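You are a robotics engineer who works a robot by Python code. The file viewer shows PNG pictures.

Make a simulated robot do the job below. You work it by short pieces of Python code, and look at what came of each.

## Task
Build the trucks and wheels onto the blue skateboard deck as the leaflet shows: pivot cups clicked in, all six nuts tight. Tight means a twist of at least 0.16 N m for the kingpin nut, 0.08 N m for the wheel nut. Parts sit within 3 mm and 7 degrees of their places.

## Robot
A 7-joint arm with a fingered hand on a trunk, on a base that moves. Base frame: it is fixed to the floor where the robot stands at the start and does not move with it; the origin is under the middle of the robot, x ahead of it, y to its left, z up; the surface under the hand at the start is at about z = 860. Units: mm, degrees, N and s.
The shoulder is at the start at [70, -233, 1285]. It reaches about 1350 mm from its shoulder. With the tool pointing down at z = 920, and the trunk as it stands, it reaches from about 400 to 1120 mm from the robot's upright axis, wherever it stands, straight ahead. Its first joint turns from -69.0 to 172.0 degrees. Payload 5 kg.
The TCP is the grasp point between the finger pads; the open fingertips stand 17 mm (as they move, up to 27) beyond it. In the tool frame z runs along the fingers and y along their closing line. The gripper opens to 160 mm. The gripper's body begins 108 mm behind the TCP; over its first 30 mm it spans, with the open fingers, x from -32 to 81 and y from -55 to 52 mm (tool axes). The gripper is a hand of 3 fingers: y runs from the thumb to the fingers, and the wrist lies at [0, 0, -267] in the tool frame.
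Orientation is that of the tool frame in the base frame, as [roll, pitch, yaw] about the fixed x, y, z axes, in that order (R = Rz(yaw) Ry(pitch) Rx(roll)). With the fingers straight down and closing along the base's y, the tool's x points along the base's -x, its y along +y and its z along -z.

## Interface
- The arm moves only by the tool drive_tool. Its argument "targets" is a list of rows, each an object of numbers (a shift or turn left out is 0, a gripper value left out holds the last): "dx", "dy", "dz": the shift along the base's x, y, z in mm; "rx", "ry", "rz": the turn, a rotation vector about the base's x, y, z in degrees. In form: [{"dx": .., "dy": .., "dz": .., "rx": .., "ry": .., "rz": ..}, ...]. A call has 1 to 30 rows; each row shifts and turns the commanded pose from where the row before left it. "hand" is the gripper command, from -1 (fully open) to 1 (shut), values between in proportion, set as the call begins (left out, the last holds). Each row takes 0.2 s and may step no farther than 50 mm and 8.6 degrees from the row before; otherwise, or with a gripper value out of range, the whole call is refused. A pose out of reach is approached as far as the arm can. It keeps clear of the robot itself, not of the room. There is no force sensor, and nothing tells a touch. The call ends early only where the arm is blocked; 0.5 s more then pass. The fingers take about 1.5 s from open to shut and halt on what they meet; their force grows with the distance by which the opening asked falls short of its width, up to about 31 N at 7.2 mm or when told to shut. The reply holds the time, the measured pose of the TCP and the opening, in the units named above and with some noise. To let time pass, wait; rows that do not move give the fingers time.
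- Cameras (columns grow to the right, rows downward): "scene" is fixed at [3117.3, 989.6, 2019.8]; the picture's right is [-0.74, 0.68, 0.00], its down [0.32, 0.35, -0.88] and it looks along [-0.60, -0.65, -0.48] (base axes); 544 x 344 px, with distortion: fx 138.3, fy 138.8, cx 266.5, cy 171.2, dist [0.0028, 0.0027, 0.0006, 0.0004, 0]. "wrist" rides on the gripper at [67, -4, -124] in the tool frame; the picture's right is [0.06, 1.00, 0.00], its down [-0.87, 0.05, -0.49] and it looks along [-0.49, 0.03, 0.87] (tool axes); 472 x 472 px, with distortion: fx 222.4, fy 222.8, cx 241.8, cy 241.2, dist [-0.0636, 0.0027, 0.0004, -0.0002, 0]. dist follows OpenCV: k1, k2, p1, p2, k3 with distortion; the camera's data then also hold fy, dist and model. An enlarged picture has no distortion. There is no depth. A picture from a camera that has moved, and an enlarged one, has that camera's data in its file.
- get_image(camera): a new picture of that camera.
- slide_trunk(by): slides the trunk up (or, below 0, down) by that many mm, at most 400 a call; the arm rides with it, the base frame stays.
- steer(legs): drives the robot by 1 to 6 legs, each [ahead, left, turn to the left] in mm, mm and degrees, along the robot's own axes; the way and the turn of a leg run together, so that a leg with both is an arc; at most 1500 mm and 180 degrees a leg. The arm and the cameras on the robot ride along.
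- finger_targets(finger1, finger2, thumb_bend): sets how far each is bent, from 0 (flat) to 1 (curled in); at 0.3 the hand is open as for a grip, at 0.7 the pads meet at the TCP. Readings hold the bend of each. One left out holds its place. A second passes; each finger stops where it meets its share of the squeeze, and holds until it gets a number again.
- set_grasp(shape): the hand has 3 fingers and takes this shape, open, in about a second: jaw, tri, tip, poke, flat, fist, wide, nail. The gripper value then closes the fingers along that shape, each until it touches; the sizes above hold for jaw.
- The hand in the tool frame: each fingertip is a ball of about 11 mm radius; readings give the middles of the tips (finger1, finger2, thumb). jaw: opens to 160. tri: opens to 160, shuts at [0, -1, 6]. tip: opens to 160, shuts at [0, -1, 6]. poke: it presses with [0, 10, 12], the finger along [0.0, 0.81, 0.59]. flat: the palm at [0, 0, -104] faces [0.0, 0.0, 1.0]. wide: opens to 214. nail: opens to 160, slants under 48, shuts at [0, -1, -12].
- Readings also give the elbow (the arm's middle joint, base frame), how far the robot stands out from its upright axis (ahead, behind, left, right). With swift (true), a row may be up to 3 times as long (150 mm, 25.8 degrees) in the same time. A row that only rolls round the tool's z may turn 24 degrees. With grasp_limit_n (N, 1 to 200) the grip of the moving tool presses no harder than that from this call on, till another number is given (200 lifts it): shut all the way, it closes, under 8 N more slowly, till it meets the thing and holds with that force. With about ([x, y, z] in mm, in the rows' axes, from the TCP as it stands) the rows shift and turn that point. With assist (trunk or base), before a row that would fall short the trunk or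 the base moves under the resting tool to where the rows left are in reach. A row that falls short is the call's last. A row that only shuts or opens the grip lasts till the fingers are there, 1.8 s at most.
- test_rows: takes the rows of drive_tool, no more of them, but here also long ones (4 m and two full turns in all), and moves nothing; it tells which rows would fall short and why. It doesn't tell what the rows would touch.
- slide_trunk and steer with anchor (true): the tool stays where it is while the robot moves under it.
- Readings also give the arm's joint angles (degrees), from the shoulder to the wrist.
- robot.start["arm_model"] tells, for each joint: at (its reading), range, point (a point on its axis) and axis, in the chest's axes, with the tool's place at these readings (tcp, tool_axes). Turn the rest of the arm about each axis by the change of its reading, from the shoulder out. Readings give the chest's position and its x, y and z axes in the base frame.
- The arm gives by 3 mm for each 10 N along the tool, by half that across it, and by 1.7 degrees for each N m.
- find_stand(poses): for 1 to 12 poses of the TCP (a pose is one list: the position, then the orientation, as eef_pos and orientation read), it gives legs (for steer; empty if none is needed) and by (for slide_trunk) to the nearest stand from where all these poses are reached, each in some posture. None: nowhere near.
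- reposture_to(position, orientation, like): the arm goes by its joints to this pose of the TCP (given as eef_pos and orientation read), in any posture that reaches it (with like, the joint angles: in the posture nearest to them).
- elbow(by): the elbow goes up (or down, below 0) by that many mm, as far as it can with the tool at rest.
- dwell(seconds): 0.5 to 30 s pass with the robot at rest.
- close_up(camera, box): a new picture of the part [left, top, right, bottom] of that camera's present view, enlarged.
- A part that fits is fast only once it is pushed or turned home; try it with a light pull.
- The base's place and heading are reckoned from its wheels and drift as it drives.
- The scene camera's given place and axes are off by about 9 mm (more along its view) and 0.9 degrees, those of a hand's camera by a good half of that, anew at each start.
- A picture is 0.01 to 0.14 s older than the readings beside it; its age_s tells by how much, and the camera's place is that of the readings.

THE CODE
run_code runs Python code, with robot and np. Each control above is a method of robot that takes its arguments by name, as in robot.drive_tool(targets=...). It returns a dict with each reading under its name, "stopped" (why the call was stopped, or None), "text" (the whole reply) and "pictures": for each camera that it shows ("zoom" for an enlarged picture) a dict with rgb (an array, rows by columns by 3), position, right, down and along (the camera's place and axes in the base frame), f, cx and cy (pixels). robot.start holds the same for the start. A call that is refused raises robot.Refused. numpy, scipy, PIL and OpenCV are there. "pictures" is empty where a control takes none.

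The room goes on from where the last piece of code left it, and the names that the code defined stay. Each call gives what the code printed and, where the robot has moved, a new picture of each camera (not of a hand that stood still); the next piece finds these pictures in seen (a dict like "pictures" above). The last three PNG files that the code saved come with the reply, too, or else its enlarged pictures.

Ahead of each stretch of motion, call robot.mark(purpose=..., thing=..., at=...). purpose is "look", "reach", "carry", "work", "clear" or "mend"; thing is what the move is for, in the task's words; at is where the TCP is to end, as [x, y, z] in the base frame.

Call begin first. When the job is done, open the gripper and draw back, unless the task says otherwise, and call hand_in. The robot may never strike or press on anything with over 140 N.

Request:
begin()

```text
The code runs in /workdir/runs/start0.
clock: 0.0
eef_pos: [654.5, -39.7, 1173.6]
orientation: [179.9, -0.1, 180.0]
finger_gap: 159.8
shape: jaw
bend: [0.3, 0.3, 0.3]
fingertips: [[14.0, 89.6, 7.3], [-15.1, 89.7, 7.4], [0.0, -92.2, 4.8]]
joint angles: [121.6, 26.2, -99.4, 112.5, -83.7, 27.7, 85.5]
elbow: [517.4, -448.9, 1553.2]
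trunk travel left (down, up): [-675.0, 265.0]
robot x, y, heading: [-0.4, 2.7, -0.2]
stands out: [708.0, 280.0, 280.0, 533.0]
chest position: [5.8, -4.4, 1283.9]
chest axes: [[1.0, 0.0, -0.0044], [0.0, 1.0, 0.0029], [0.0044, -0.0029, 1.0]]
at 0 s; pictures: scene, wrist
```

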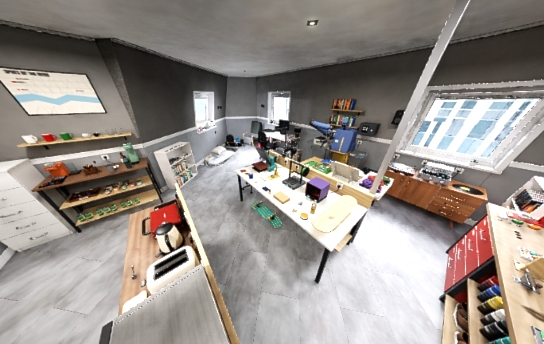

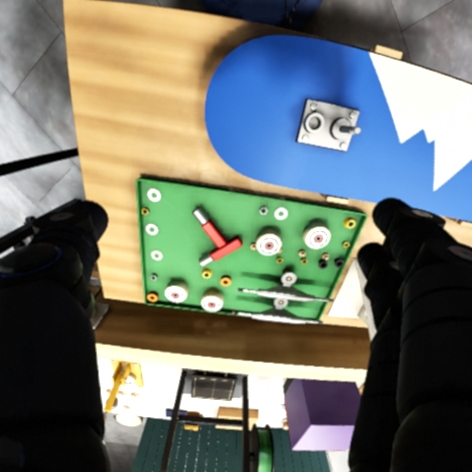

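```python
import json
print(robot.start.keys())
for k,v in robot.start.items():
    if k not in('pictures','text'): print(k, v)
for c,p in robot.start['pictures'].items():
    print(c,{k:(v if k!='rgb' else v.shape) for k,v in p.items()})
a=robot.close_up(camera='wrist',box=[130,160,380,340])
b=robot.close_up(camera='scene',box=[290,130,400,220])
print(a['text'])
print({k:(v if k!='rgb' else v.shape) for k,v in a['pictures']['zoom'].items()})
```

```text
dict_keys(['stopped', 'text', 'clock', 'eef_pos', 'orientation', 'finger_gap', 'shape', 'bend', 'fingertips', 'joint angles', 'elbow', 'trunk travel left (down, up)', 'robot x, y, heading', 'stands out', 'chest position', 'chest axes', 'pictures', 'arm_model'])
stopped None
clock 0.0
eef_pos [654.5, -39.7, 1173.6]
orientation [179.9, -0.1, 180.0]
finger_gap 159.8
shape jaw
bend [0.3, 0.3, 0.3]
fingertips [[14.0, 89.6, 7.3], [-15.1, 89.7, 7.4], [0.0, -92.2, 4.8]]
joint angles [121.6, 26.2, -99.4, 112.5, -83.7, 27.7, 85.5]
elbow [517.4, -448.9, 1553.2]
trunk travel left (down, up) [-675.0, 265.0]
robot x, y, heading [-0.4, 2.7, -0.2]
stands out [708.0, 280.0, 280.0, 533.0]
chest position [5.8, -4.4, 1283.9]
chest axes [[1.0, 0.0, -0.0044], [0.0, 1.0, 0.0029], [0.0044, -0.0029, 1.0]]
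arm_model {'at': [121.62, 26.19, -99.43, 112.53, -83.7, 27.74, 85.51], 'range': [[-66.0, 170.0], [-23.0, 147.0], [-147.0, 147.0], [2.0, 144.0], [-84.0, 84.0], [-115.0, 115.0], [-172.0, 172.0]], 'point': [[64.3, -141.6, 1.2], [64.3, -229.5, 1.5], [192.7, -303.6, 81.5], [509.5, -443.2, 271.6], [597.5, -27.3, 246.8], [641.9, -31.1, 163.8], [642.3, -31.4, 108.8]], 'axis': [[0.0, -1.0, 0.0029], [0.528, -0.0024, -0.8492], [0.762, -0.44, 0.4751], [-0.4595, 0.1496, 0.8755], [0.8787, -0.0672, 0.4726], [0.0783, 0.9969, -0.0039], [0.0078, -0.0045, -1.0]], 'slides': [False, False, False, False, False, False, False], 'tcp': [644.0, -32.4, -103.0], 'tool_axes': [[-1.0, -0.0001, -0.0078], [-0.0001, 1.0, -0.0045], [0.0078, -0.0045, -1.0]]}
scene {'position': array([3117.3,  989.6, 2019.8]), 'right': array([-0.7353,  0.6778,  0.    ]), 'down': array([ 0.3227,  0.35  , -0.8794]), 'along': array([-0.5961, -0.6466, -0.476 ]), 'f': 138.3, 'cx': 266.5, 'cy': 171.2, 'fy': 138.8, 'dist': array([0.0028, 0.0027, 0.0006, 0.0004, 0.    ]), 'model': 'radial', 'age_s': 0.12, 'rgb': (344, 544, 3)}
wrist {'position': array([ 587.7,  -42.9, 1300.9]), 'right': array([-0.063 ,  0.9981,  0.0029]), 'down': array([0.8699, 0.0535, 0.4902]), 'along': array([ 0.4891,  0.0333, -0.8716]), 'f': 222.4, 'cx': 241.8, 'cy': 241.2, 'fy': 222.8, 'dist': array([-0.0636,  0.0027,  0.0004, -0.0002,  0.    ]), 'model': 'radial', 'age_s': 0.106, 'rgb': (472, 472, 3)}
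1.82 times; it has an f, cx and cy of its own
{'position': array([ 587.7,  -42.9, 1300.9]), 'right': array([-0.063 ,  0.9981,  0.0029]), 'down': array([0.8699, 0.0535, 0.4902]), 'along': array([ 0.4891,  0.0333, -0.8716]), 'f': 405.3, 'cx': 209.7, 'cy': 219.0, 'age_s': 0.106, 'rgb': (472, 472, 3)}
at 0 s; pictures: 002_zoom.png, 003_zoom.png
```

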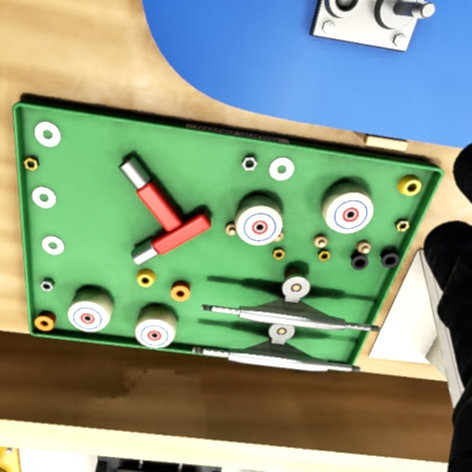

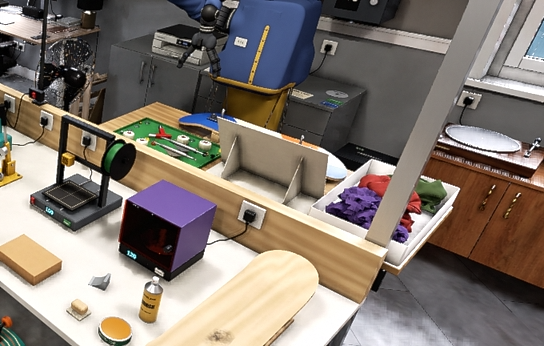

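```python
import os
print(os.getcwd(), os.listdir('.'))
from PIL import Image
def zoom(cam,box,name=None):
    r=robot.close_up(camera=cam,box=[int(b) for b in box]); p=r['pictures']['zoom']
    if name: Image.fromarray(p['rgb']).save(name)
    return p
z1=zoom('wrist',[130,170,250,290])
z2=zoom('wrist',[240,190,370,320])
z3=zoom('wrist',[280,80,380,180])
```

```text
/workdir/runs/start0 ['now.json', '.link', '.new', '.mark', '.shown', 'printed.txt', 'pics']
at 0 s; pictures: 004_zoom.png, 005_zoom.png, 006_zoom.png
```

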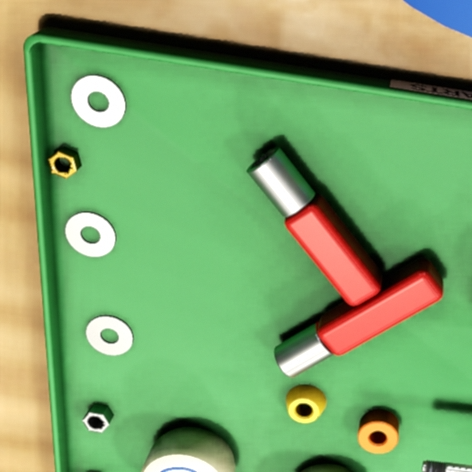

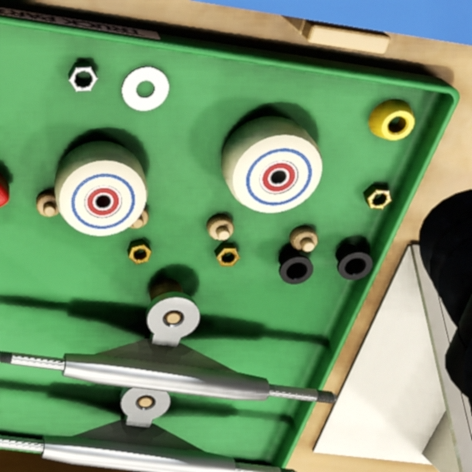

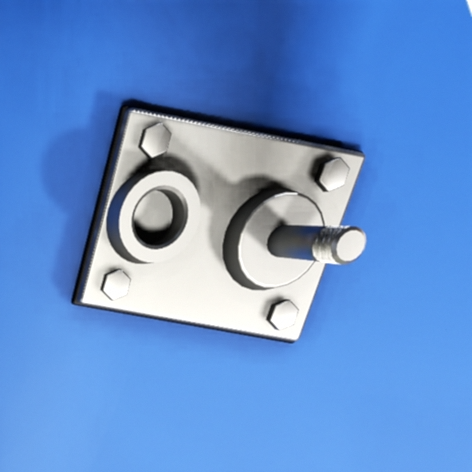

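```python
s1=zoom('scene',[305,145,395,202])
s2=zoom('scene',[290,90,400,190])
s3=zoom('wrist',[300,200,472,372])
```

```text
at 0 s; pictures: 007_zoom.png, 008_zoom.png, 009_zoom.png
```

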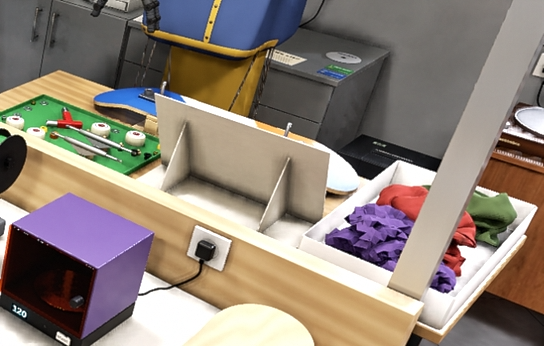

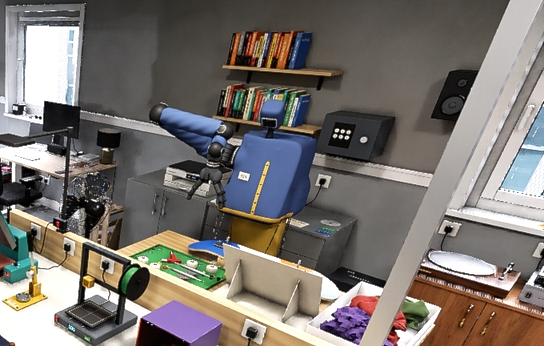

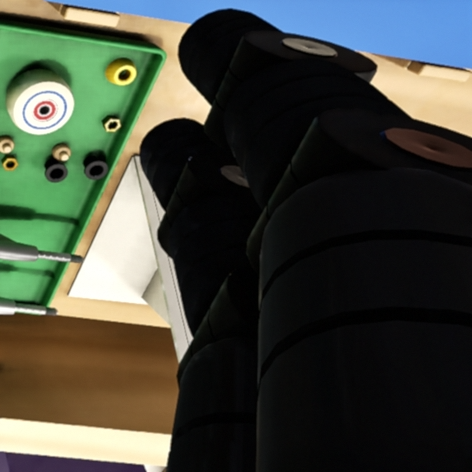

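```python
import cv2
from scipy.spatial.transform import Rotation as Rot
np.set_printoptions(precision=2,suppress=True,linewidth=160)
def ray(p,u,v):
    fx=p['f']; fy=p.get('fy',fx)
    if 'dist' in p and p['dist'] is not None:
        K=np.array([[fx,0,p['cx']],[0,fy,p['cy']],[0,0,1.]])
        x,y=cv2.undistortPoints(np.array([[[u,v]]],float),K,np.array(p['dist'],float)).ravel()
    else: x,y=(u-p['cx'])/fx,(v-p['cy'])/fy
    d=np.array(p['along'])+x*np.array(p['right'])+y*np.array(p['down'])
    return np.array(p['position'],float),d/np.linalg.norm(d)
def onz(p,u,v,z):
    o,d=ray(p,u,v); return o+d*(z-o[2])/d[2]
def proj(p,X):
    X=np.atleast_2d(np.array(X,float))-p['position']
    x=X@p['right']/(X@p['along']); y=X@p['down']/(X@p['along'])
    if 'dist' in p and p['dist'] is not None:
        k1,k2,p1,p2,k3=p['dist']; r2=x*x+y*y; s=1+k1*r2+k2*r2*r2+k3*r2**3
        x,y=x*s+2*p1*x*y+p2*(r2+2*x*x), y*s+p1*(r2+2*y*y)+2*p2*x*y
    return np.stack([x*p['f']+p['cx'],y*p.get('fy',p['f'])+p['cy']],-1).squeeze()
def tri(*obs):
    A=np.zeros((3,3));b=np.zeros(3);rs=[]
    for p,u,v in obs:
        o,d=ray(p,u,v);M=np.eye(3)-np.outer(d,d);A+=M;b+=M@o;rs.append((o,M))
    X=np.linalg.solve(A,b)
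    return X,[round(float(np.linalg.norm(M@(X-o))),2) for o,M in rs]
w0=robot.start['pictures']['wrist']
for n,uv in dict(tray1=(138,178),tray2=(366,213),tray3=(322,325),tray4=(146,305),easel=(357,259),easel2=(329,316),benchcorner=(63,0)).items(): print(n,onz(w0,*uv,860))
print('kingpin base',onz(w0,340,128,910), onz(w0,315,122,910))
for n,uv in dict(el1=(156,93),el2=(329,152)).items(): 
    for z in (1000,1030,1060): print(n,z,onz(s1,*uv,z))
for n,uv in dict(trayc=(42,96),tray_r=(128,174),b1=(160,190),b2=(300,240),deck2=(358,182),deck1=(95,100)).items(): print(n,onz(s1,*uv,860))
print(onz(s1,290,123,960),onz(s1,163,82,960))
```

```text
tray1 [ 703.83 -241.54  860.  ]
tray2 [748.51 238.74 860.  ]
tray3 [1103.47  228.36  860.  ]
tray4 [1052.68 -277.46  860.  ]
easel [867.32 256.72 860.  ]
easel2 [1064.97  239.2   860.  ]
benchcorner [ 425.49 -328.72  860.  ]
kingpin base [589.18 116.6  910.  ] [584.11  74.17 910.  ]
el1 1000 [ 707.18   88.64 1000.  ]
el1 1030 [ 778.08  115.14 1030.  ]
el1 1060 [ 848.98  141.64 1060.  ]
el2 1000 [ 744.52  563.36 1000.  ]
el2 1030 [ 814.32  575.9  1030.  ]
el2 1060 [ 884.12  588.44 1060.  ]
trayc [ 681.9 -283.1  860. ]
tray_r [978.71 167.47 860.  ]
b1 [999.24 268.41 860.  ]
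b2 [983.26 611.68 860.  ]
deck2 [555.77 618.27 860.  ]
deck1 [ 581.22 -146.24  860.  ]
[536.58 411.04 960.  ] [512.26  28.96 960.  ]
at 0 s; pictures: none, as the robot has not moved
```

```python
def Rof(o): return Rot.from_euler('xyz',o,degrees=True)
RD=Rof([180,0,180])
class S: pass
st=S(); st.p=np.array(robot.start['eef_pos'],float); st.R=Rof(robot.start['orientation']); st.last=robot.start; st.log=[]
def rows_to(p0,R0,p1,R1,step=45,astep=8,n=None):
    d=np.array(p1,float)-p0; rv=(R1*R0.inv()).as_rotvec(degrees=True)
    if n is None: n=int(max(1,np.ceil(np.linalg.norm(d)/step-1e-9),np.ceil(np.linalg.norm(rv)/astep-1e-9)))
    return [dict(dx=float(d[0]/n),dy=float(d[1]/n),dz=float(d[2]/n),rx=float(rv[0]/n),ry=float(rv[1]/n),rz=float(rv[2]/n)) for _ in range(n)]
def show(r):
    print('t',r['clock'],'pos',r['eef_pos'],'ori',r['orientation'],'gap',r['finger_gap'],'stop',r['stopped'])
    print('  q',r['joint angles'],'tips',r['fingertips'],'bend',r['bend'])
rows=rows_to(st.p,st.R,[650,440,1150],RD)
print(robot.test_rows(targets=rows)['text'])
robot.mark(purpose='look',thing='leaflet',at=[650,440,1150])
r=robot.drive_tool(targets=rows); st.p=np.array([650,440,1150.]); st.R=RD
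print(r['text']); print(r.keys(), r['pictures'].keys())
```

```text
every row is in reach
fingertips at the last pose, as now bent (base frame): [[634.0, 532.0, 1146.0], [664.0, 532.0, 1146.0], [649.0, 350.0, 1148.0]]
clock: 3.0
eef_pos: [650.7, 439.9, 1151.9]
orientation: [179.7, 0.3, 179.9]
finger_gap: 159.9
shape: jaw
bend: [0.3, 0.3, 0.3]
fingertips: [[14.5, 90.3, 5.6], [-14.9, 90.0, 5.3], [0.0, -92.2, 4.8]]
joint angles: [118.7, -23.3, -98.6, 63.5, -83.6, 32.0, 86.8]
elbow: [512.3, 26.2, 1518.4]
joints allow a turn about the tool's z of: [0.0, 0.0]
trunk travel left (down, up): [-675.0, 265.0]
robot x, y, heading: [-0.4, 2.7, -0.2]
stands out: [705.0, 280.0, 543.0, 324.0]
chest position: [6.5, 1.1, 1283.2]
chest axes: [[1.0, 0.0001, -0.0046], [-0.0001, 1.0, -0.0004], [0.0046, 0.0004, 1.0]]
dict_keys(['stopped', 'text', 'clock', 'eef_pos', 'orientation', 'finger_gap', 'shape', 'bend', 'fingertips', 'joint angles', 'elbow', "joints allow a turn about the tool's z of", 'trunk travel left (down, up)', 'robot x, y, heading', 'stands out', 'chest position', 'chest axes', 'pictures']) dict_keys([])
at 3 s; pictures: scene, wrist
```

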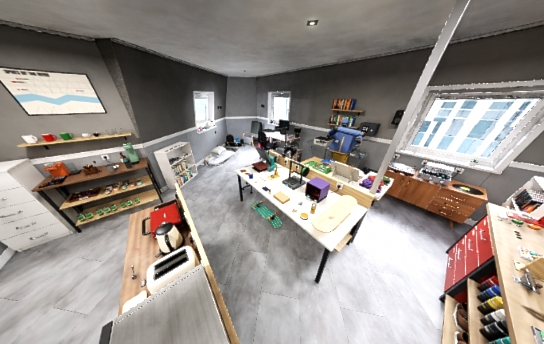

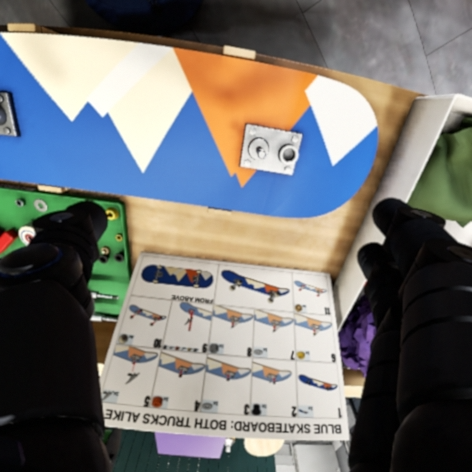

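```python
w1=seen['wrist']; r1=r
def zrot(box,name,scale=2):
    p=zoom('wrist',box); im=Image.fromarray(p['rgb']).rotate(180); im=im.resize((int(472*scale),)*2,Image.LANCZOS); im.save(name); return p
La=zrot([100,235,350,485-13],'leaf_all.png')
Lb=zrot([235,320,350,435],'leaf_b.png')
Lc=zrot([165,320,280,435],'leaf_c.png')
```

```text
at 3 s; pictures: leaf_all.png, leaf_b.png, leaf_c.png
```

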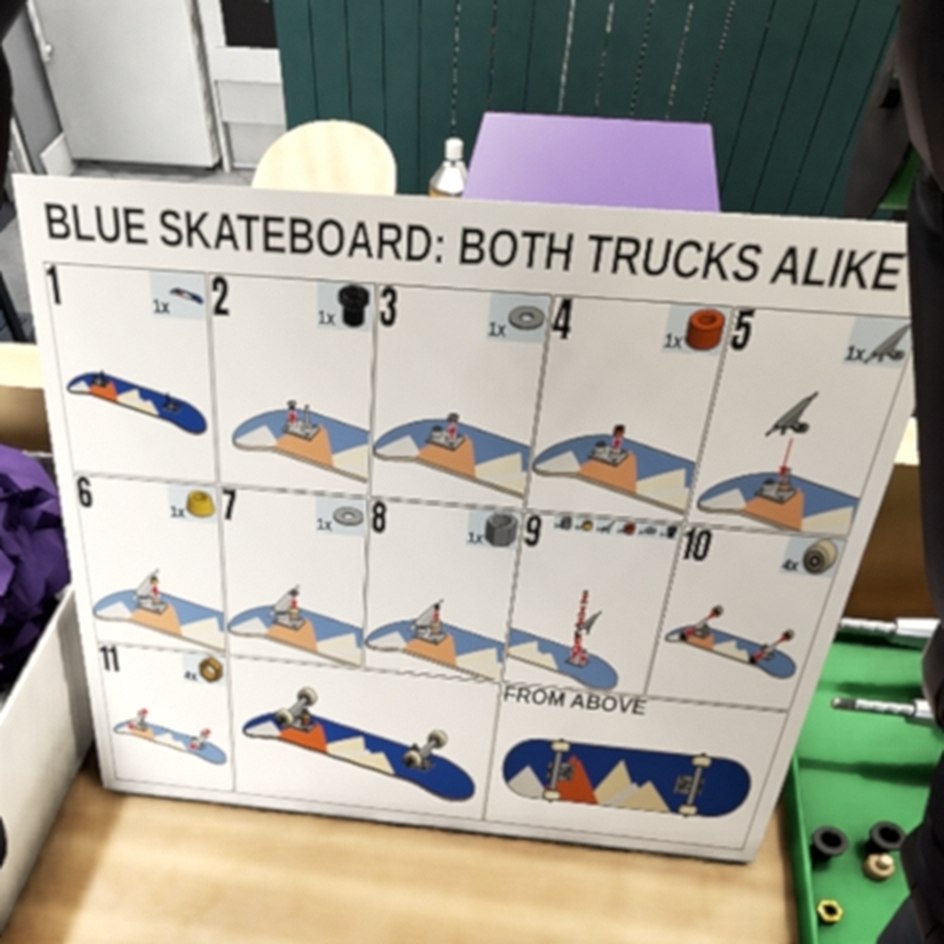

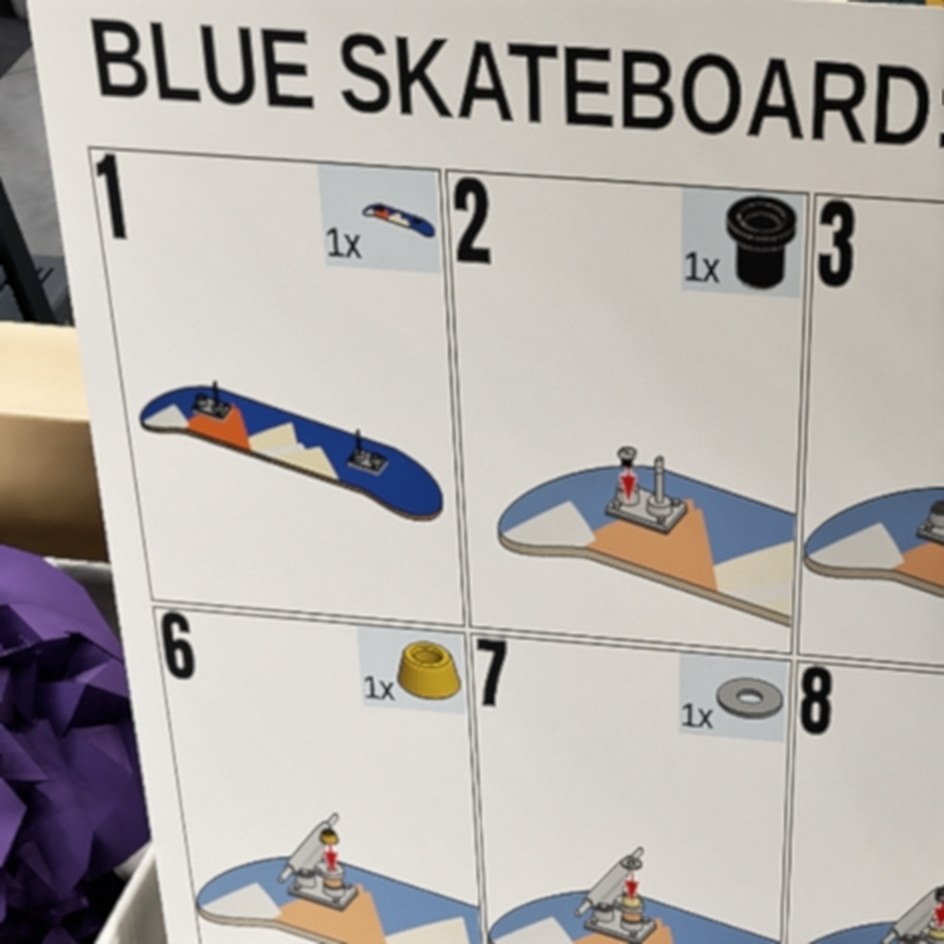

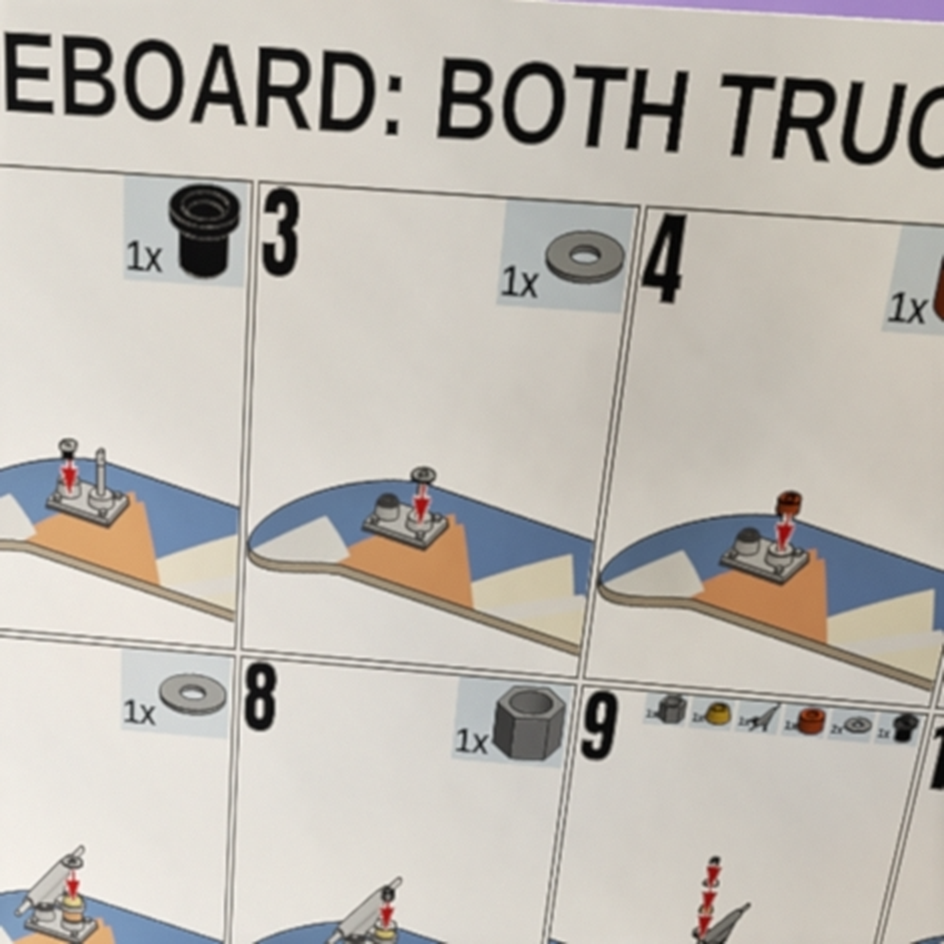

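```python
Ld=zrot([100,335,180,415],'leaf_d.png')
Le=zrot([115,285,205,375],'leaf_e.png')
Lf=zrot([135,245,215,325],'leaf_f.png')
```

```text
at 3 s; pictures: leaf_d.png, leaf_e.png, leaf_f.png
```

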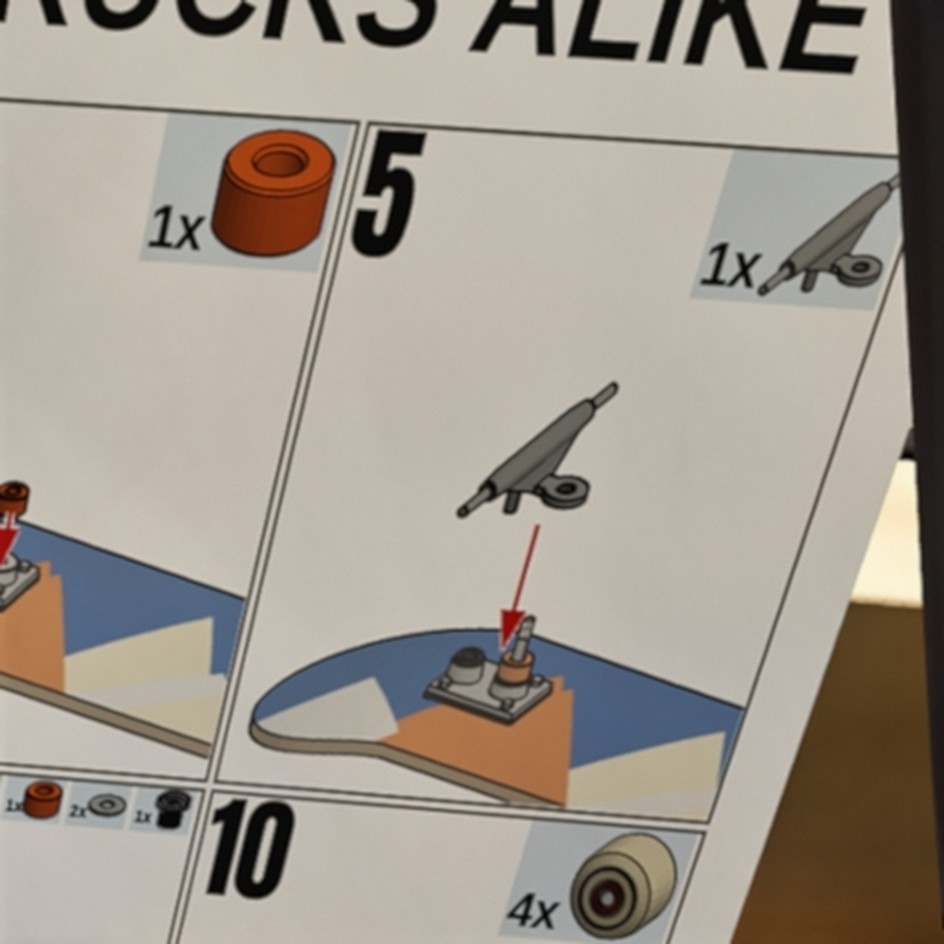

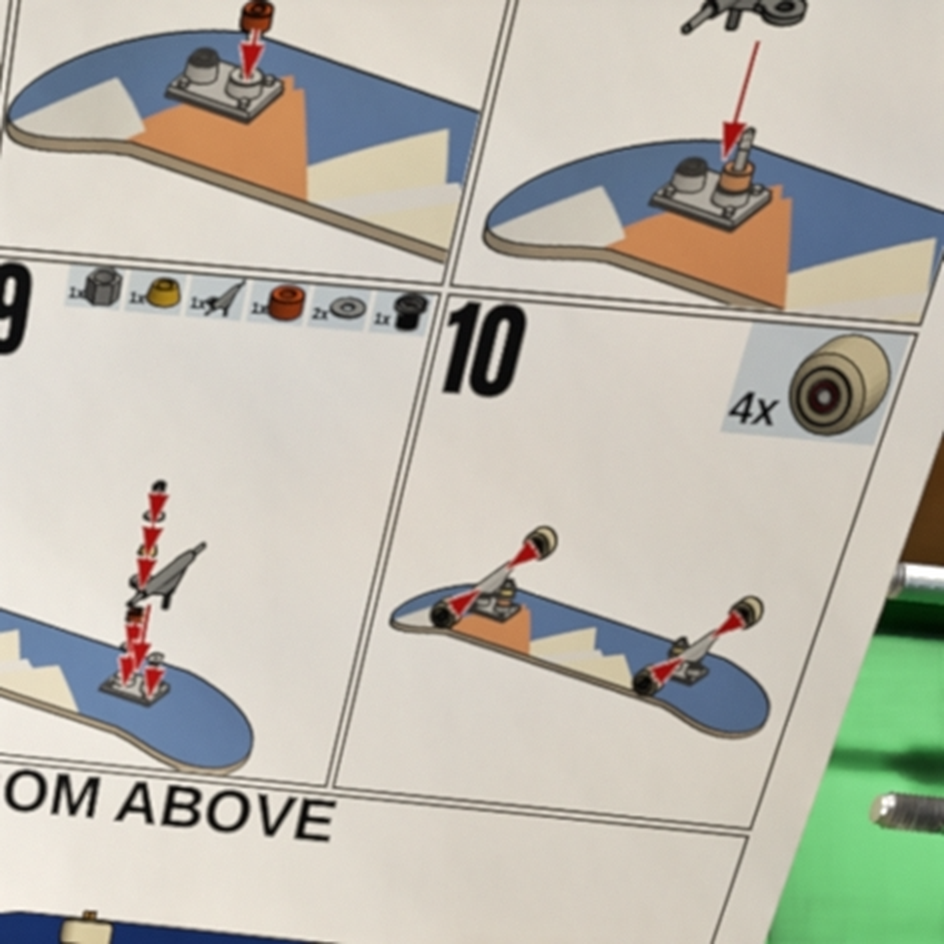

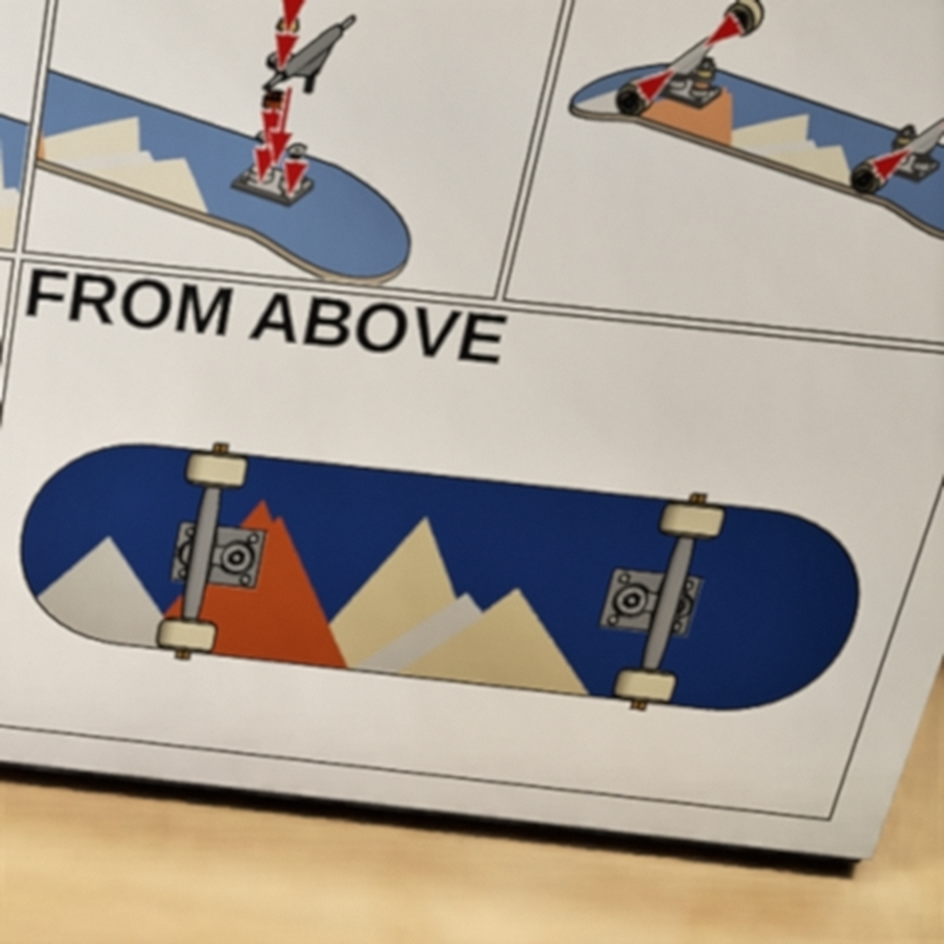

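```python
Lg=zrot([215,245,295,325],'leaf_g.png')
Lh=zrot([262,260,342,340],'leaf_h.png')
Li=zrot([205,295,285,375],'leaf_i.png')
```

```text
at 3 s; pictures: leaf_g.png, leaf_h.png, leaf_i.png
```

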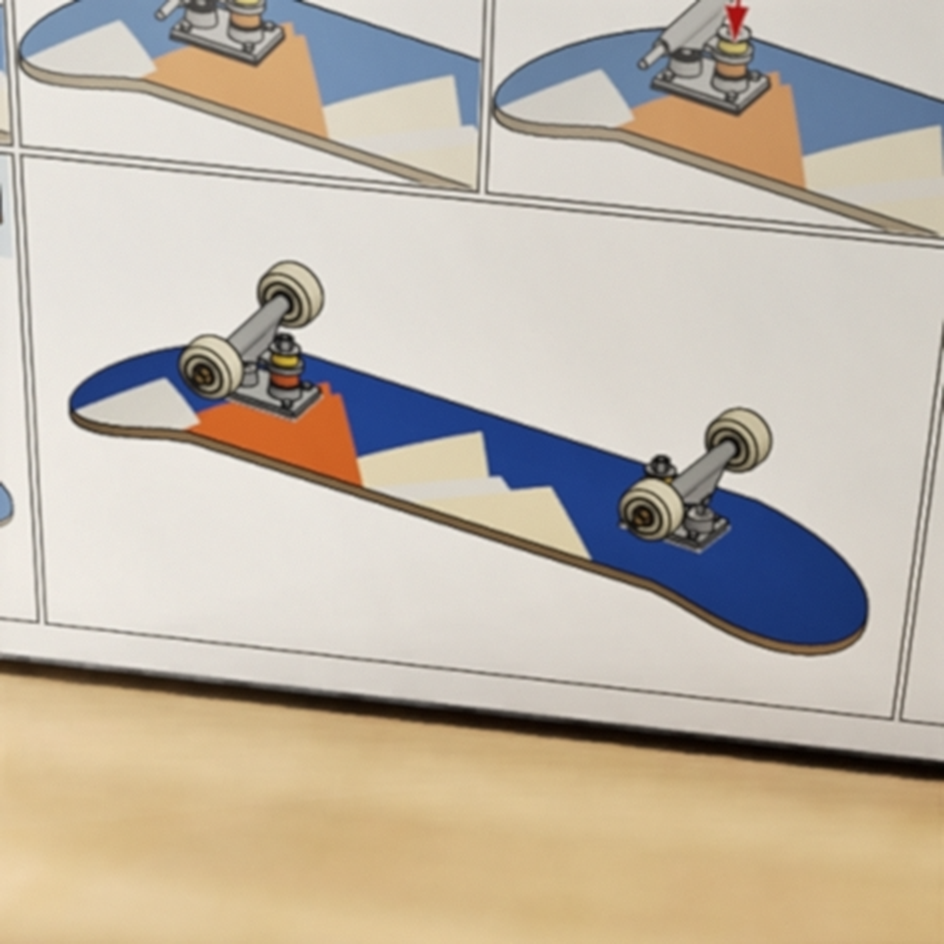

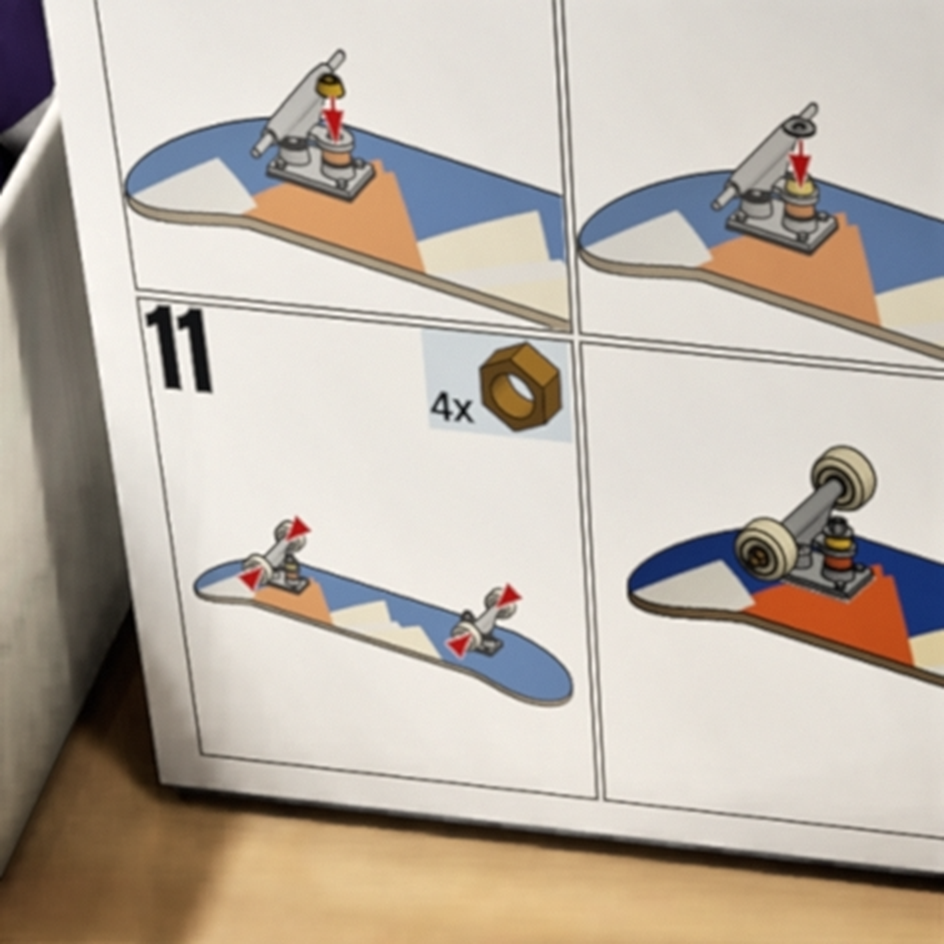

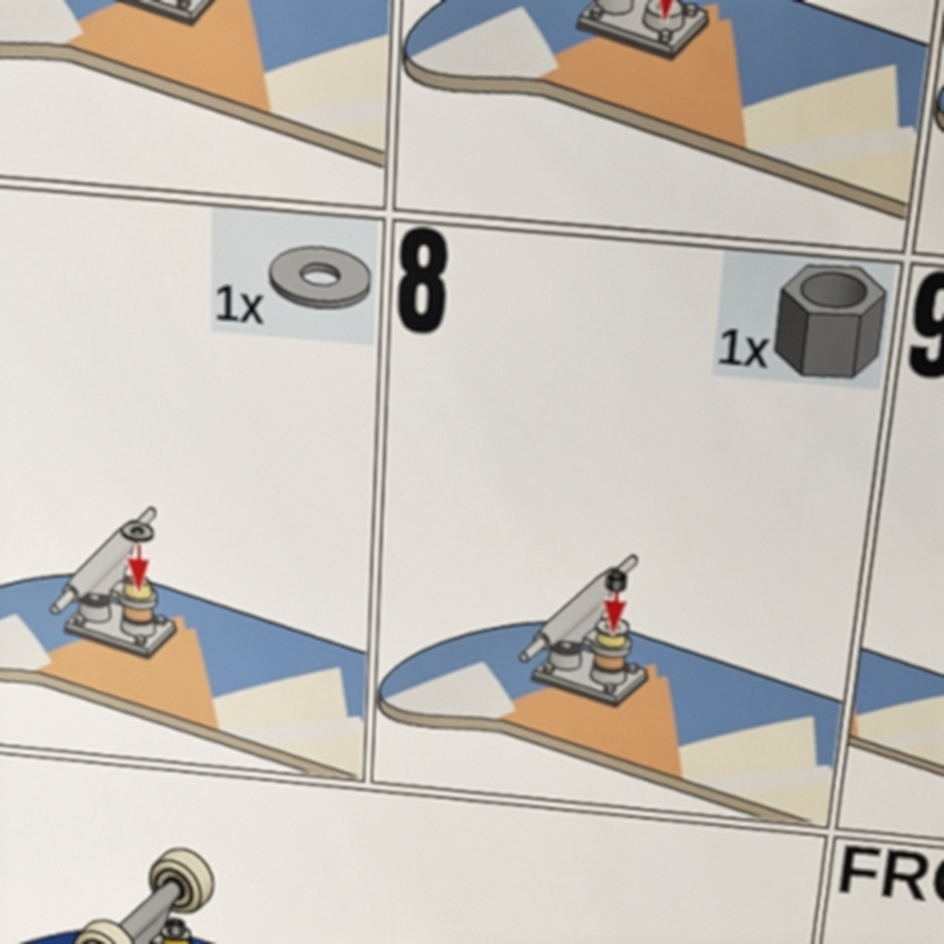

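```python
import time,datetime
t=time.time()
rs=[robot.get_image(camera='wrist') for _ in range(6)]
print(time.time()-t)
print(rs[0].keys()); print(rs[0]['text'])
for r in rs:
    p=r['pictures']['wrist']; print(p['position'],np.array(p['along'])*100,np.array(p['right'])*100,p['age_s'])
pL=zoom('wrist',[232,110,312,190],'plateL.png')
pR=zoom('wrist',[0,70,80,150],'plateR1.png')
pT=zoom('wrist',[0,170,160,330],'trayv1.png')
```

```text
3.501941442489624
dict_keys(['stopped', 'text', 'taken', 'pictures'])
taken
[ 584.   436.5 1276.6] [ 49.35   3.41 -86.9 ] [-6.03 99.82  0.49] 0.098
[ 584.   436.5 1276.6] [ 49.35   3.41 -86.9 ] [-6.03 99.82  0.49] 0.098
[ 584.   436.5 1276.6] [ 49.35   3.41 -86.9 ] [-6.03 99.82  0.49] 0.098
[ 584.   436.5 1276.6] [ 49.35   3.41 -86.9 ] [-6.03 99.82  0.49] 0.098
[ 584.   436.5 1276.6] [ 49.35   3.41 -86.9 ] [-6.03 99.82  0.49] 0.098
[ 584.   436.5 1276.6] [ 49.35   3.41 -86.9 ] [-6.03 99.82  0.49] 0.098
at 3 s; pictures: plateL.png, plateR1.png, trayv1.png
```

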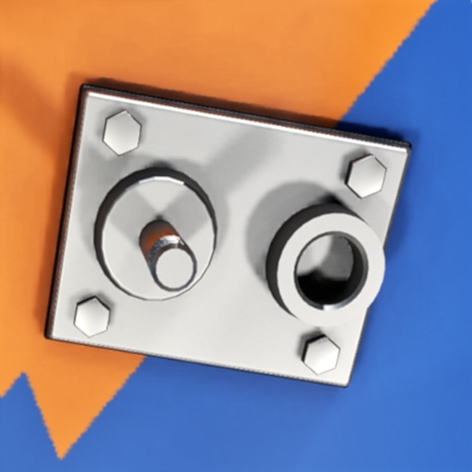

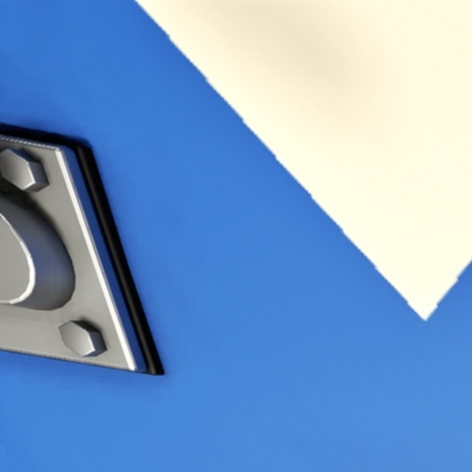

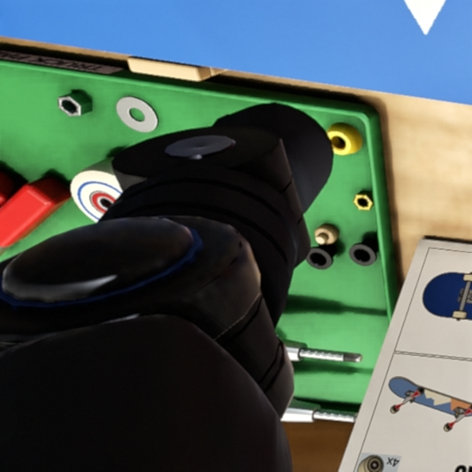

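```python
for r,p in ((robot.start,w0),(r1,w1)):
    R=Rof(r['orientation']); Rc=np.array([p['right'],p['down'],p['along']]).T
    print('cam in tool',R.inv().apply(p['position']-np.array(r['eef_pos'])), (R.inv().as_matrix()@Rc).T.round(4).tolist())
print('bolt a',tri((z3,333,173),(pR,24,168)))
print('bolt b',tri((z3,284,314),(pR,79,338)))
print('plate corner',tri((z3,296,341),(pR,139,371)))
print('washer',tri((z2,145,89),(pT,137,114)))
print('knut',tri((z2,84,78),(pT,70,104)))
print('cone',tri((z2,397,124),(pT,338,142)))
print('wnut',tri((z2,380,199),(pT,363,202)))
print('cup',tri((z2,355,265),(pT,362,254)),tri((z2,296,270),(pT,319,258)))
print('wheel',tri((z2,103,201),(pT,104,204)))
print('axle end',tri((z2,334,397),(pT,361,358)))
print('peak',tri((w0,434,191),(pR,426,320)))
am=robot.start['arm_model']
AP=np.array(am['point']);AA=np.array(am['axis']);AA/=np.linalg.norm(AA,axis=1)[:,None];Q0=np.array(am['at']);QR=np.array(am['range'])
def fk_chest(q,full=False):
    R=np.eye(3);t=np.zeros(3);pts=[];axs=[]
    for i in range(7):
        pts.append(R@AP[i]+t);axs.append(R@AA[i])
        Ri=Rot.from_rotvec(AA[i]*np.radians(q[i]-Q0[i])).as_matrix()
        t=R@(AP[i]-Ri@AP[i])+t;R=R@Ri
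    p=R@np.array(am['tcp'])+t;Rt=R@np.array(am['tool_axes']).T
    return (p,Rt,np.array(pts),np.array(axs)) if full else (p,Rt)
def fk(r,q=None):
    p,R=fk_chest(r['joint angles'] if q is None else q);C=np.array(r['chest axes']).T
    return C@p+np.array(r['chest position']),Rot.from_matrix(C@R)
for r in (robot.start,r1):
    p,R=fk(r);print(p,R.as_euler('xyz',degrees=True),r['eef_pos'],r['orientation'])
```

```text
cam in tool [  67.02   -2.98 -127.19] [[0.063, 0.9981, -0.001], [-0.869, 0.0544, -0.4916], [-0.4906, 0.0318, 0.8708]]
cam in tool [  66.04   -2.86 -125.06] [[0.062, 0.9981, 0.0], [-0.8701, 0.0541, -0.4899], [-0.4889, 0.0304, 0.8717]]
bolt a (array([568.39, 113.75, 952.7 ]), [1.86, 1.86])
bolt b (array([609.5 , 109.32, 954.58]), [1.85, 1.85])
plate corner (array([617.87, 118.  , 949.86]), [1.93, 1.93])
washer (array([753.22,  48.89, 879.45]), [2.02, 2.02])
knut (array([745.44,  11.99, 887.06]), [2.29, 2.29])
cone (array([762.48, 195.69, 888.66]), [1.66, 1.66])
wnut (array([813.54, 201.82, 886.72]), [1.68, 1.68])
cup (array([857.42, 195.45, 894.88]), [1.69, 1.69]) (array([863.81, 159.48, 894.32]), [1.74, 1.74])
wheel (array([811.16,  28.04, 911.81]), [1.41, 1.41])
axle end (array([939.44, 192.25, 926.89]), [1.26, 1.26])
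peak (array([ 624.84,  239.82, 1002.38]), [30.17, 30.17])
[ 649.72  -36.38 1178.11] [-179.95    0.23  179.99] [654.5, -39.7, 1173.6] [179.9, -0.1, 180.0]
[ 647.11  444.07 1154.28] [179.9    0.49 179.93] [650.7, 439.9, 1151.9] [179.7, 0.3, 179.9]
at 3 s; pictures: none, as the robot has not moved
```

```python
zt=877
parts0={}
for n,(p,u,v,h) in dict(washA=(z1,98,101,2),washB=(z1,90,235,2),washC=(z1,109,336,2),washD=(z2,145,89,2),wnutA=(z1,63,164,9),knutA=(z1,97,421,11),coneA=(z1,304,408,12),bushA=(z1,377,438,15),
  knutB=(z2,84,78,11),coneB=(z2,397,124,12),wnutB=(z2,380,199,9),wnutC=(z2,140,254,9),wnutD=(z2,228,257,9),cupA=(z2,296,270,17),cupB=(z2,355,265,17),peg1=(z2,47,207,15),peg3=(z2,221,231,15),peg4=(z2,307,243,15),
  wheelA=(z2,103,201,34),wheelB=(z2,278,177,34),wheelC=(a['pictures']['zoom'],88,318,34),wheelD=(a['pictures']['zoom'],155,335,34),bushB=(a['pictures']['zoom'],44,324,15),ring1=(z2,173,319,30),ring2=(z2,145,401,30),
  toolK=(z1,265,155,12),toolW=(z1,284,360,12),toolE=(z1,432,282,12)).items():
    parts0[n]=onz(p,u,v,zt+h); print(n,parts0[n])
for n,(p,u,v,z) in dict(Lb1=(pL,122,132,953),Lb2=(pL,367,176,953),Lb3=(pL,91,317,953),Lb4=(pL,322,354,953),Rb1=(z3,155,138,953),Rb2=(z3,333,173,953),Rb3=(z3,116,284,953),Rb4=(z3,284,314,953),
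    Lpiv=(pL,333,268,968),Lking=(pL,175,269,1015),Lboss=(pL,157,237,960),Rpiv=(z3,160,215,968),Rboss=(z3,281,240,960),Rking=(z3,350,245,1015)).items(): print(n,onz(p,u,v,z))
print('easel',onz(w1,140,252,875),onz(w1,330,273,875))
print('bench edge',onz(w0,63,0,870),onz(w1,200,43,870),onz(w1,420,95,870))
def tline(p1,R1,p0=None,R0=None):
    p0=st.p if p0 is None else p0;R0=st.R if R0 is None else R0
    return rows_to(p0,R0,p1,R1,step=1e4,astep=170)
rows=tline([860,190,1000],RD); print(robot.test_rows(targets=rows))
```

```text
washA [ 731.17 -206.    879.  ]
washB [ 807.7  -220.39  879.  ]
washC [ 873.73 -218.32  879.  ]
washD [755.57  49.19 879.  ]
wnutA [ 763.64 -225.74  886.  ]
knutA [ 930.37 -229.66  888.  ]
coneA [ 911.97 -103.47  889.  ]
bushA [929.95 -58.8  892.  ]
knutB [747.53  12.02 888.  ]
coneB [764.14 195.92 889.  ]
wnutB [815.86 202.78 886.  ]
wnutC [865.37  61.4  886.  ]
wnutD [864.23 118.11 886.  ]
cupA [866.14 160.19 894.  ]
cupB [860.04 196.58 894.  ]
peg1 [830.55  -1.68 892.  ]
peg3 [841.21 107.52 892.  ]
peg4 [846.73 163.03 892.  ]
wheelA [813.26  28.35 911.  ]
wheelB [791.42 125.72 911.  ]
wheelC [ 960.91 -174.12  911.  ]
wheelD [985.53 -88.78 911.  ]
bushB [ 993.55 -240.77  892.  ]
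ring1 [899.76  84.51 907.  ]
ring2 [971.4   77.28 907.  ]
toolK [ 751.05 -120.93  889.  ]
toolW [ 877.54 -114.58  889.  ]
toolE [820.12 -31.52 889.  ]
Lb1 [599.96 453.37 953.  ]
Lb2 [605.73 511.64 953.  ]
Lb3 [641.23 449.18 953.  ]
Lb4 [646.65 507.72 953.  ]
Rb1 [564.57  55.31 953.  ]
Rb2 [570.27 113.56 953.  ]
Rb3 [605.96  51.68 953.  ]
Rb4 [611.46 110.08 953.  ]
Lpiv [624.4 503.8 968. ]
Lking [ 620.28  462.57 1015.  ]
Lboss [621.12 463.08 960.  ]
Rpiv [585.31  57.16 968.  ]
Rboss [589.73  99.7  960.  ]
Rking [ 589.4    95.52 1015.  ]
easel [851.43 234.25 875.  ] [884.08 659.52 875.  ]
bench edge [ 429.17 -322.24  870.  ] [488.58 372.04 870.  ] [525.2  725.62 870.  ]
{'stopped': None, 'text': 'every row is in reach\nfingertips at the last pose, as now bent (base frame): [[844.0, 282.0, 997.0], [874.0, 282.0, 997.0], [859.0, 100.0, 998.0]]', 'every row is in reach': '', 'fingertips at the last pose, as now bent (base frame)': [[844.0, 282.0, 997.0], [874.0, 282.0, 997.0], [859.0, 100.0, 998.0]], 'pictures': {}}
at 3 s; pictures: scene, wrist
```

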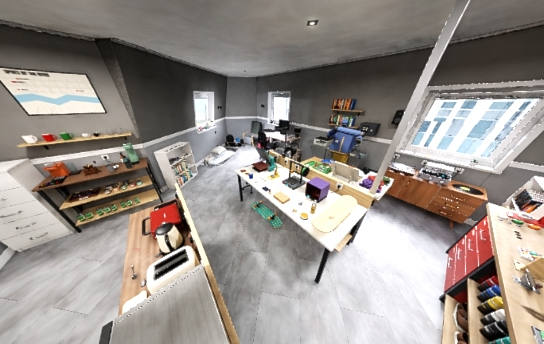

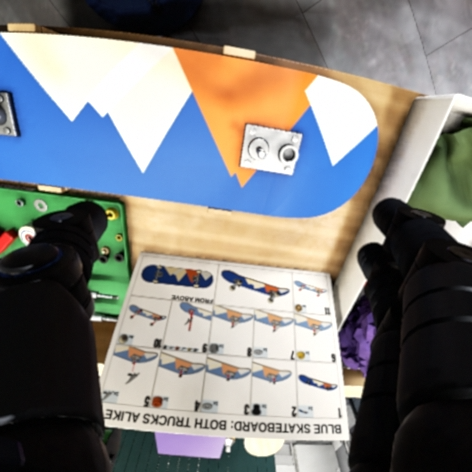

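```python
def unrot(u,v): return 471.5-u/2+0.0,471.5-v/2
BL=onz(La,*unrot(102,795),872);BR=onz(La,*unrot(752,865),872)
e=(BL-BR)/np.linalg.norm(BL-BR)
o,d=ray(La,*unrot(15,175));TL=o+d*((BL-o)@e)/(d@e)
print(BL,BR,TL,'len',np.linalg.norm(TL-BL),'lean',np.degrees(np.arctan2(np.hypot(*(TL-BL)[:2]),(TL-BL)[2])),'TR',TL-(BL-BR))
from scipy.optimize import least_squares
QM=QR.mean(1);QH=(QR[:,1]-QR[:,0])/2
def ik(p,R,q0,chest,w=0.5):
    Rm=R.as_matrix()
    def f(q):
        pp,RR=fk_chest(q)
        return np.r_[pp+chest-p,Rot.from_matrix(RR@Rm.T).as_rotvec()*300,w*((q-QM)/QH)**3]
    s=least_squares(f,np.clip(q0,QR[:,0]+.1,QR[:,1]-.1),bounds=(QR[:,0],QR[:,1]),max_nfev=60)
    return s.x,np.linalg.norm(s.fun[:6])
def Ryaw(a): return Rot.from_euler('z',a,degrees=True)*RD
for bx,by,bz in((0,0,0),(0,300,0),(60,300,0),(0,300,150),(0,400,100)):
    ch=np.array([6+bx,by,1283.5+bz]);print('stand',bx,by,bz)
    for n,p in dict(L=(621,463,1000),R=(590,100,1000),cup=(860,190,890),far=(993,-240,890),near=(731,-206,890)).items():
        q,err=ik(np.array(p),RD,Q0,ch);P=fk_chest(q,True)[2]
        print('  ',n,q.round(0),round(err,1),'elbow',(P[3]+ch).round(0))
```

```text
[881.45 659.84 872.  ] [850.31 234.88 872.  ] [1042.11  648.06 1137.68] len 310.6990699358047 lean 31.229439661813686 TR [1010.96  223.11 1137.68]
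stand 0 0 0
   L [101. -23. -95.  68. -84.  13.  92.] 9.0 elbow [ 563.   25. 1383.]
   R [ 119.   10. -114.  117.  -61.   18.  106.] 0.0 elbow [ 567. -290. 1544.]
   cup [ 102.   -6. -120.   67.  -66.   24.   74.] 0.0 elbow [ 617. -142. 1388.]
   far [ 101.   20. -124.   59.  -69.   24.   40.] 0.0 elbow [ 603. -391. 1368.]
   near [ 108.   37. -122.  108.  -66.    8.   69.] 0.0 elbow [ 521. -540. 1415.]
stand 0 300 0
   L [ 118.    4. -114.  108.  -61.   20.  104.] 0.0 elbow [ 574.   70. 1536.]
   R [ 122.   42. -121.  129.  -68.   13.   83.] 0.0 elbow [ 453. -281. 1502.]
   cup [ 105.   22. -122.   86.  -65.   16.   64.] 0.0 elbow [ 590. -106. 1408.]
   far [  98.   31. -128.   41.  -72.   30.   13.] 0.0 elbow [ 567. -189. 1333.]
   near [ 109.   60. -123.   99.  -73.    7.   37.] 0.0 elbow [ 369. -399. 1371.]
stand 60 300 0
   L [ 119.    3. -111.  115.  -60.   18.  111.] 0.0 elbow [ 630.   72. 1545.]
   R [ 122.   44. -119.  137.  -69.   11.   89.] 0.0 elbow [ 501. -296. 1498.]
   cup [ 105.   26. -119.   96.  -67.   12.   69.] 0.0 elbow [ 637. -142. 1405.]
   far [ 101.   40. -123.   59.  -72.   20.   20.] 0.0 elbow [ 575. -268. 1354.]
   near [ 111.   65. -123.  107.  -74.    4.   40.] 0.0 elbow [ 383. -427. 1361.]
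stand 0 300 150
   L [ 104.    2. -116.  105.  -62.    7.  101.] 0.0 elbow [ 620.   82. 1554.]
   R [ 104.   42. -121.  126.  -67.   -3.   80.] 0.0 elbow [ 500. -280. 1529.]
   cup [  90.   22. -114.   79.  -66.    5.   58.] 0.0 elbow [ 604. -107. 1421.]
   far [  84.   27. -122.   29.  -68.   27.    9.] 0.0 elbow [ 583. -153. 1368.]
   near [  89.   59. -112.   93.  -67.   -1.   33.] 0.0 elbow [ 387. -394. 1417.]
stand 0 400 100
   L [ 109.   12. -117.  114.  -61.    8.   99.] 0.0 elbow [ 600.   82. 1555.]
   R [ 112.   53. -123.  127.  -70.    2.   70.] 0.0 elbow [ 413. -260. 1504.]
   cup [  95.   30. -116.   83.  -67.    7.   54.] 0.0 elbow [ 573.  -82. 1412.]
   far [  88.   26. -147.   23.  -56.   50.   14.] 0.0 elbow [ 583.  -57. 1339.]
   near [  94.   64. -114.   88.  -70.    3.   24.] 0.0 elbow [ 346. -320. 1394.]
at 3 s; pictures: none, as the robot has not moved
```

```python
robot.mark(purpose='reach',thing='pivot cup (take the stand for the job)',at=[650,440,1150])
r=robot.steer(legs=[[0,250,0]],anchor=True); print(r['text'])
r=robot.slide_trunk(by=130,anchor=True); print(r['text'])
r2=r
```

```text
clock: 8.4
eef_pos: [650.2, 443.7, 1151.7]
orientation: [-179.9, -0.2, 179.9]
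finger_gap: 159.9
shape: jaw
bend: [0.3, 0.3, 0.3]
fingertips: [[14.5, 90.3, 5.6], [-14.9, 90.0, 5.3], [0.0, -92.2, 4.8]]
joint angles: [116.8, 3.9, -95.3, 97.1, -83.2, 26.0, 93.5]
elbow: [571.9, 18.0, 1533.7]
trunk travel left (down, up): [-676.0, 264.0]
robot x, y, heading: [-2.9, 251.3, 0.2]
stands out: [705.0, 280.0, 294.0, 318.0]
chest position: [4.6, 253.0, 1284.5]
chest axes: [[1.0, -0.0013, -0.0047], [0.0013, 1.0, 0.0006], [0.0047, -0.0006, 1.0]]
clock: 11.0
eef_pos: [650.1, 442.0, 1152.7]
orientation: [-180.0, -0.2, 179.9]
finger_gap: 159.9
shape: jaw
bend: [0.3, 0.3, 0.3]
fingertips: [[14.5, 90.3, 5.6], [-14.9, 90.0, 5.3], [0.0, -92.2, 4.8]]
joint angles: [108.8, 3.4, -100.3, 100.0, -77.9, 16.9, 96.7]
elbow: [603.9, 21.4, 1587.6]
trunk travel left (down, up): [-806.0, 134.0]
robot x, y, heading: [-2.9, 251.2, 0.2]
stands out: [704.0, 280.0, 293.0, 317.0]
chest position: [6.3, 249.1, 1411.5]
chest axes: [[1.0, -0.0012, -0.0048], [0.0012, 1.0, 0.0013], [0.0048, -0.0013, 1.0]]
at 11 s; pictures: scene, wrist
```

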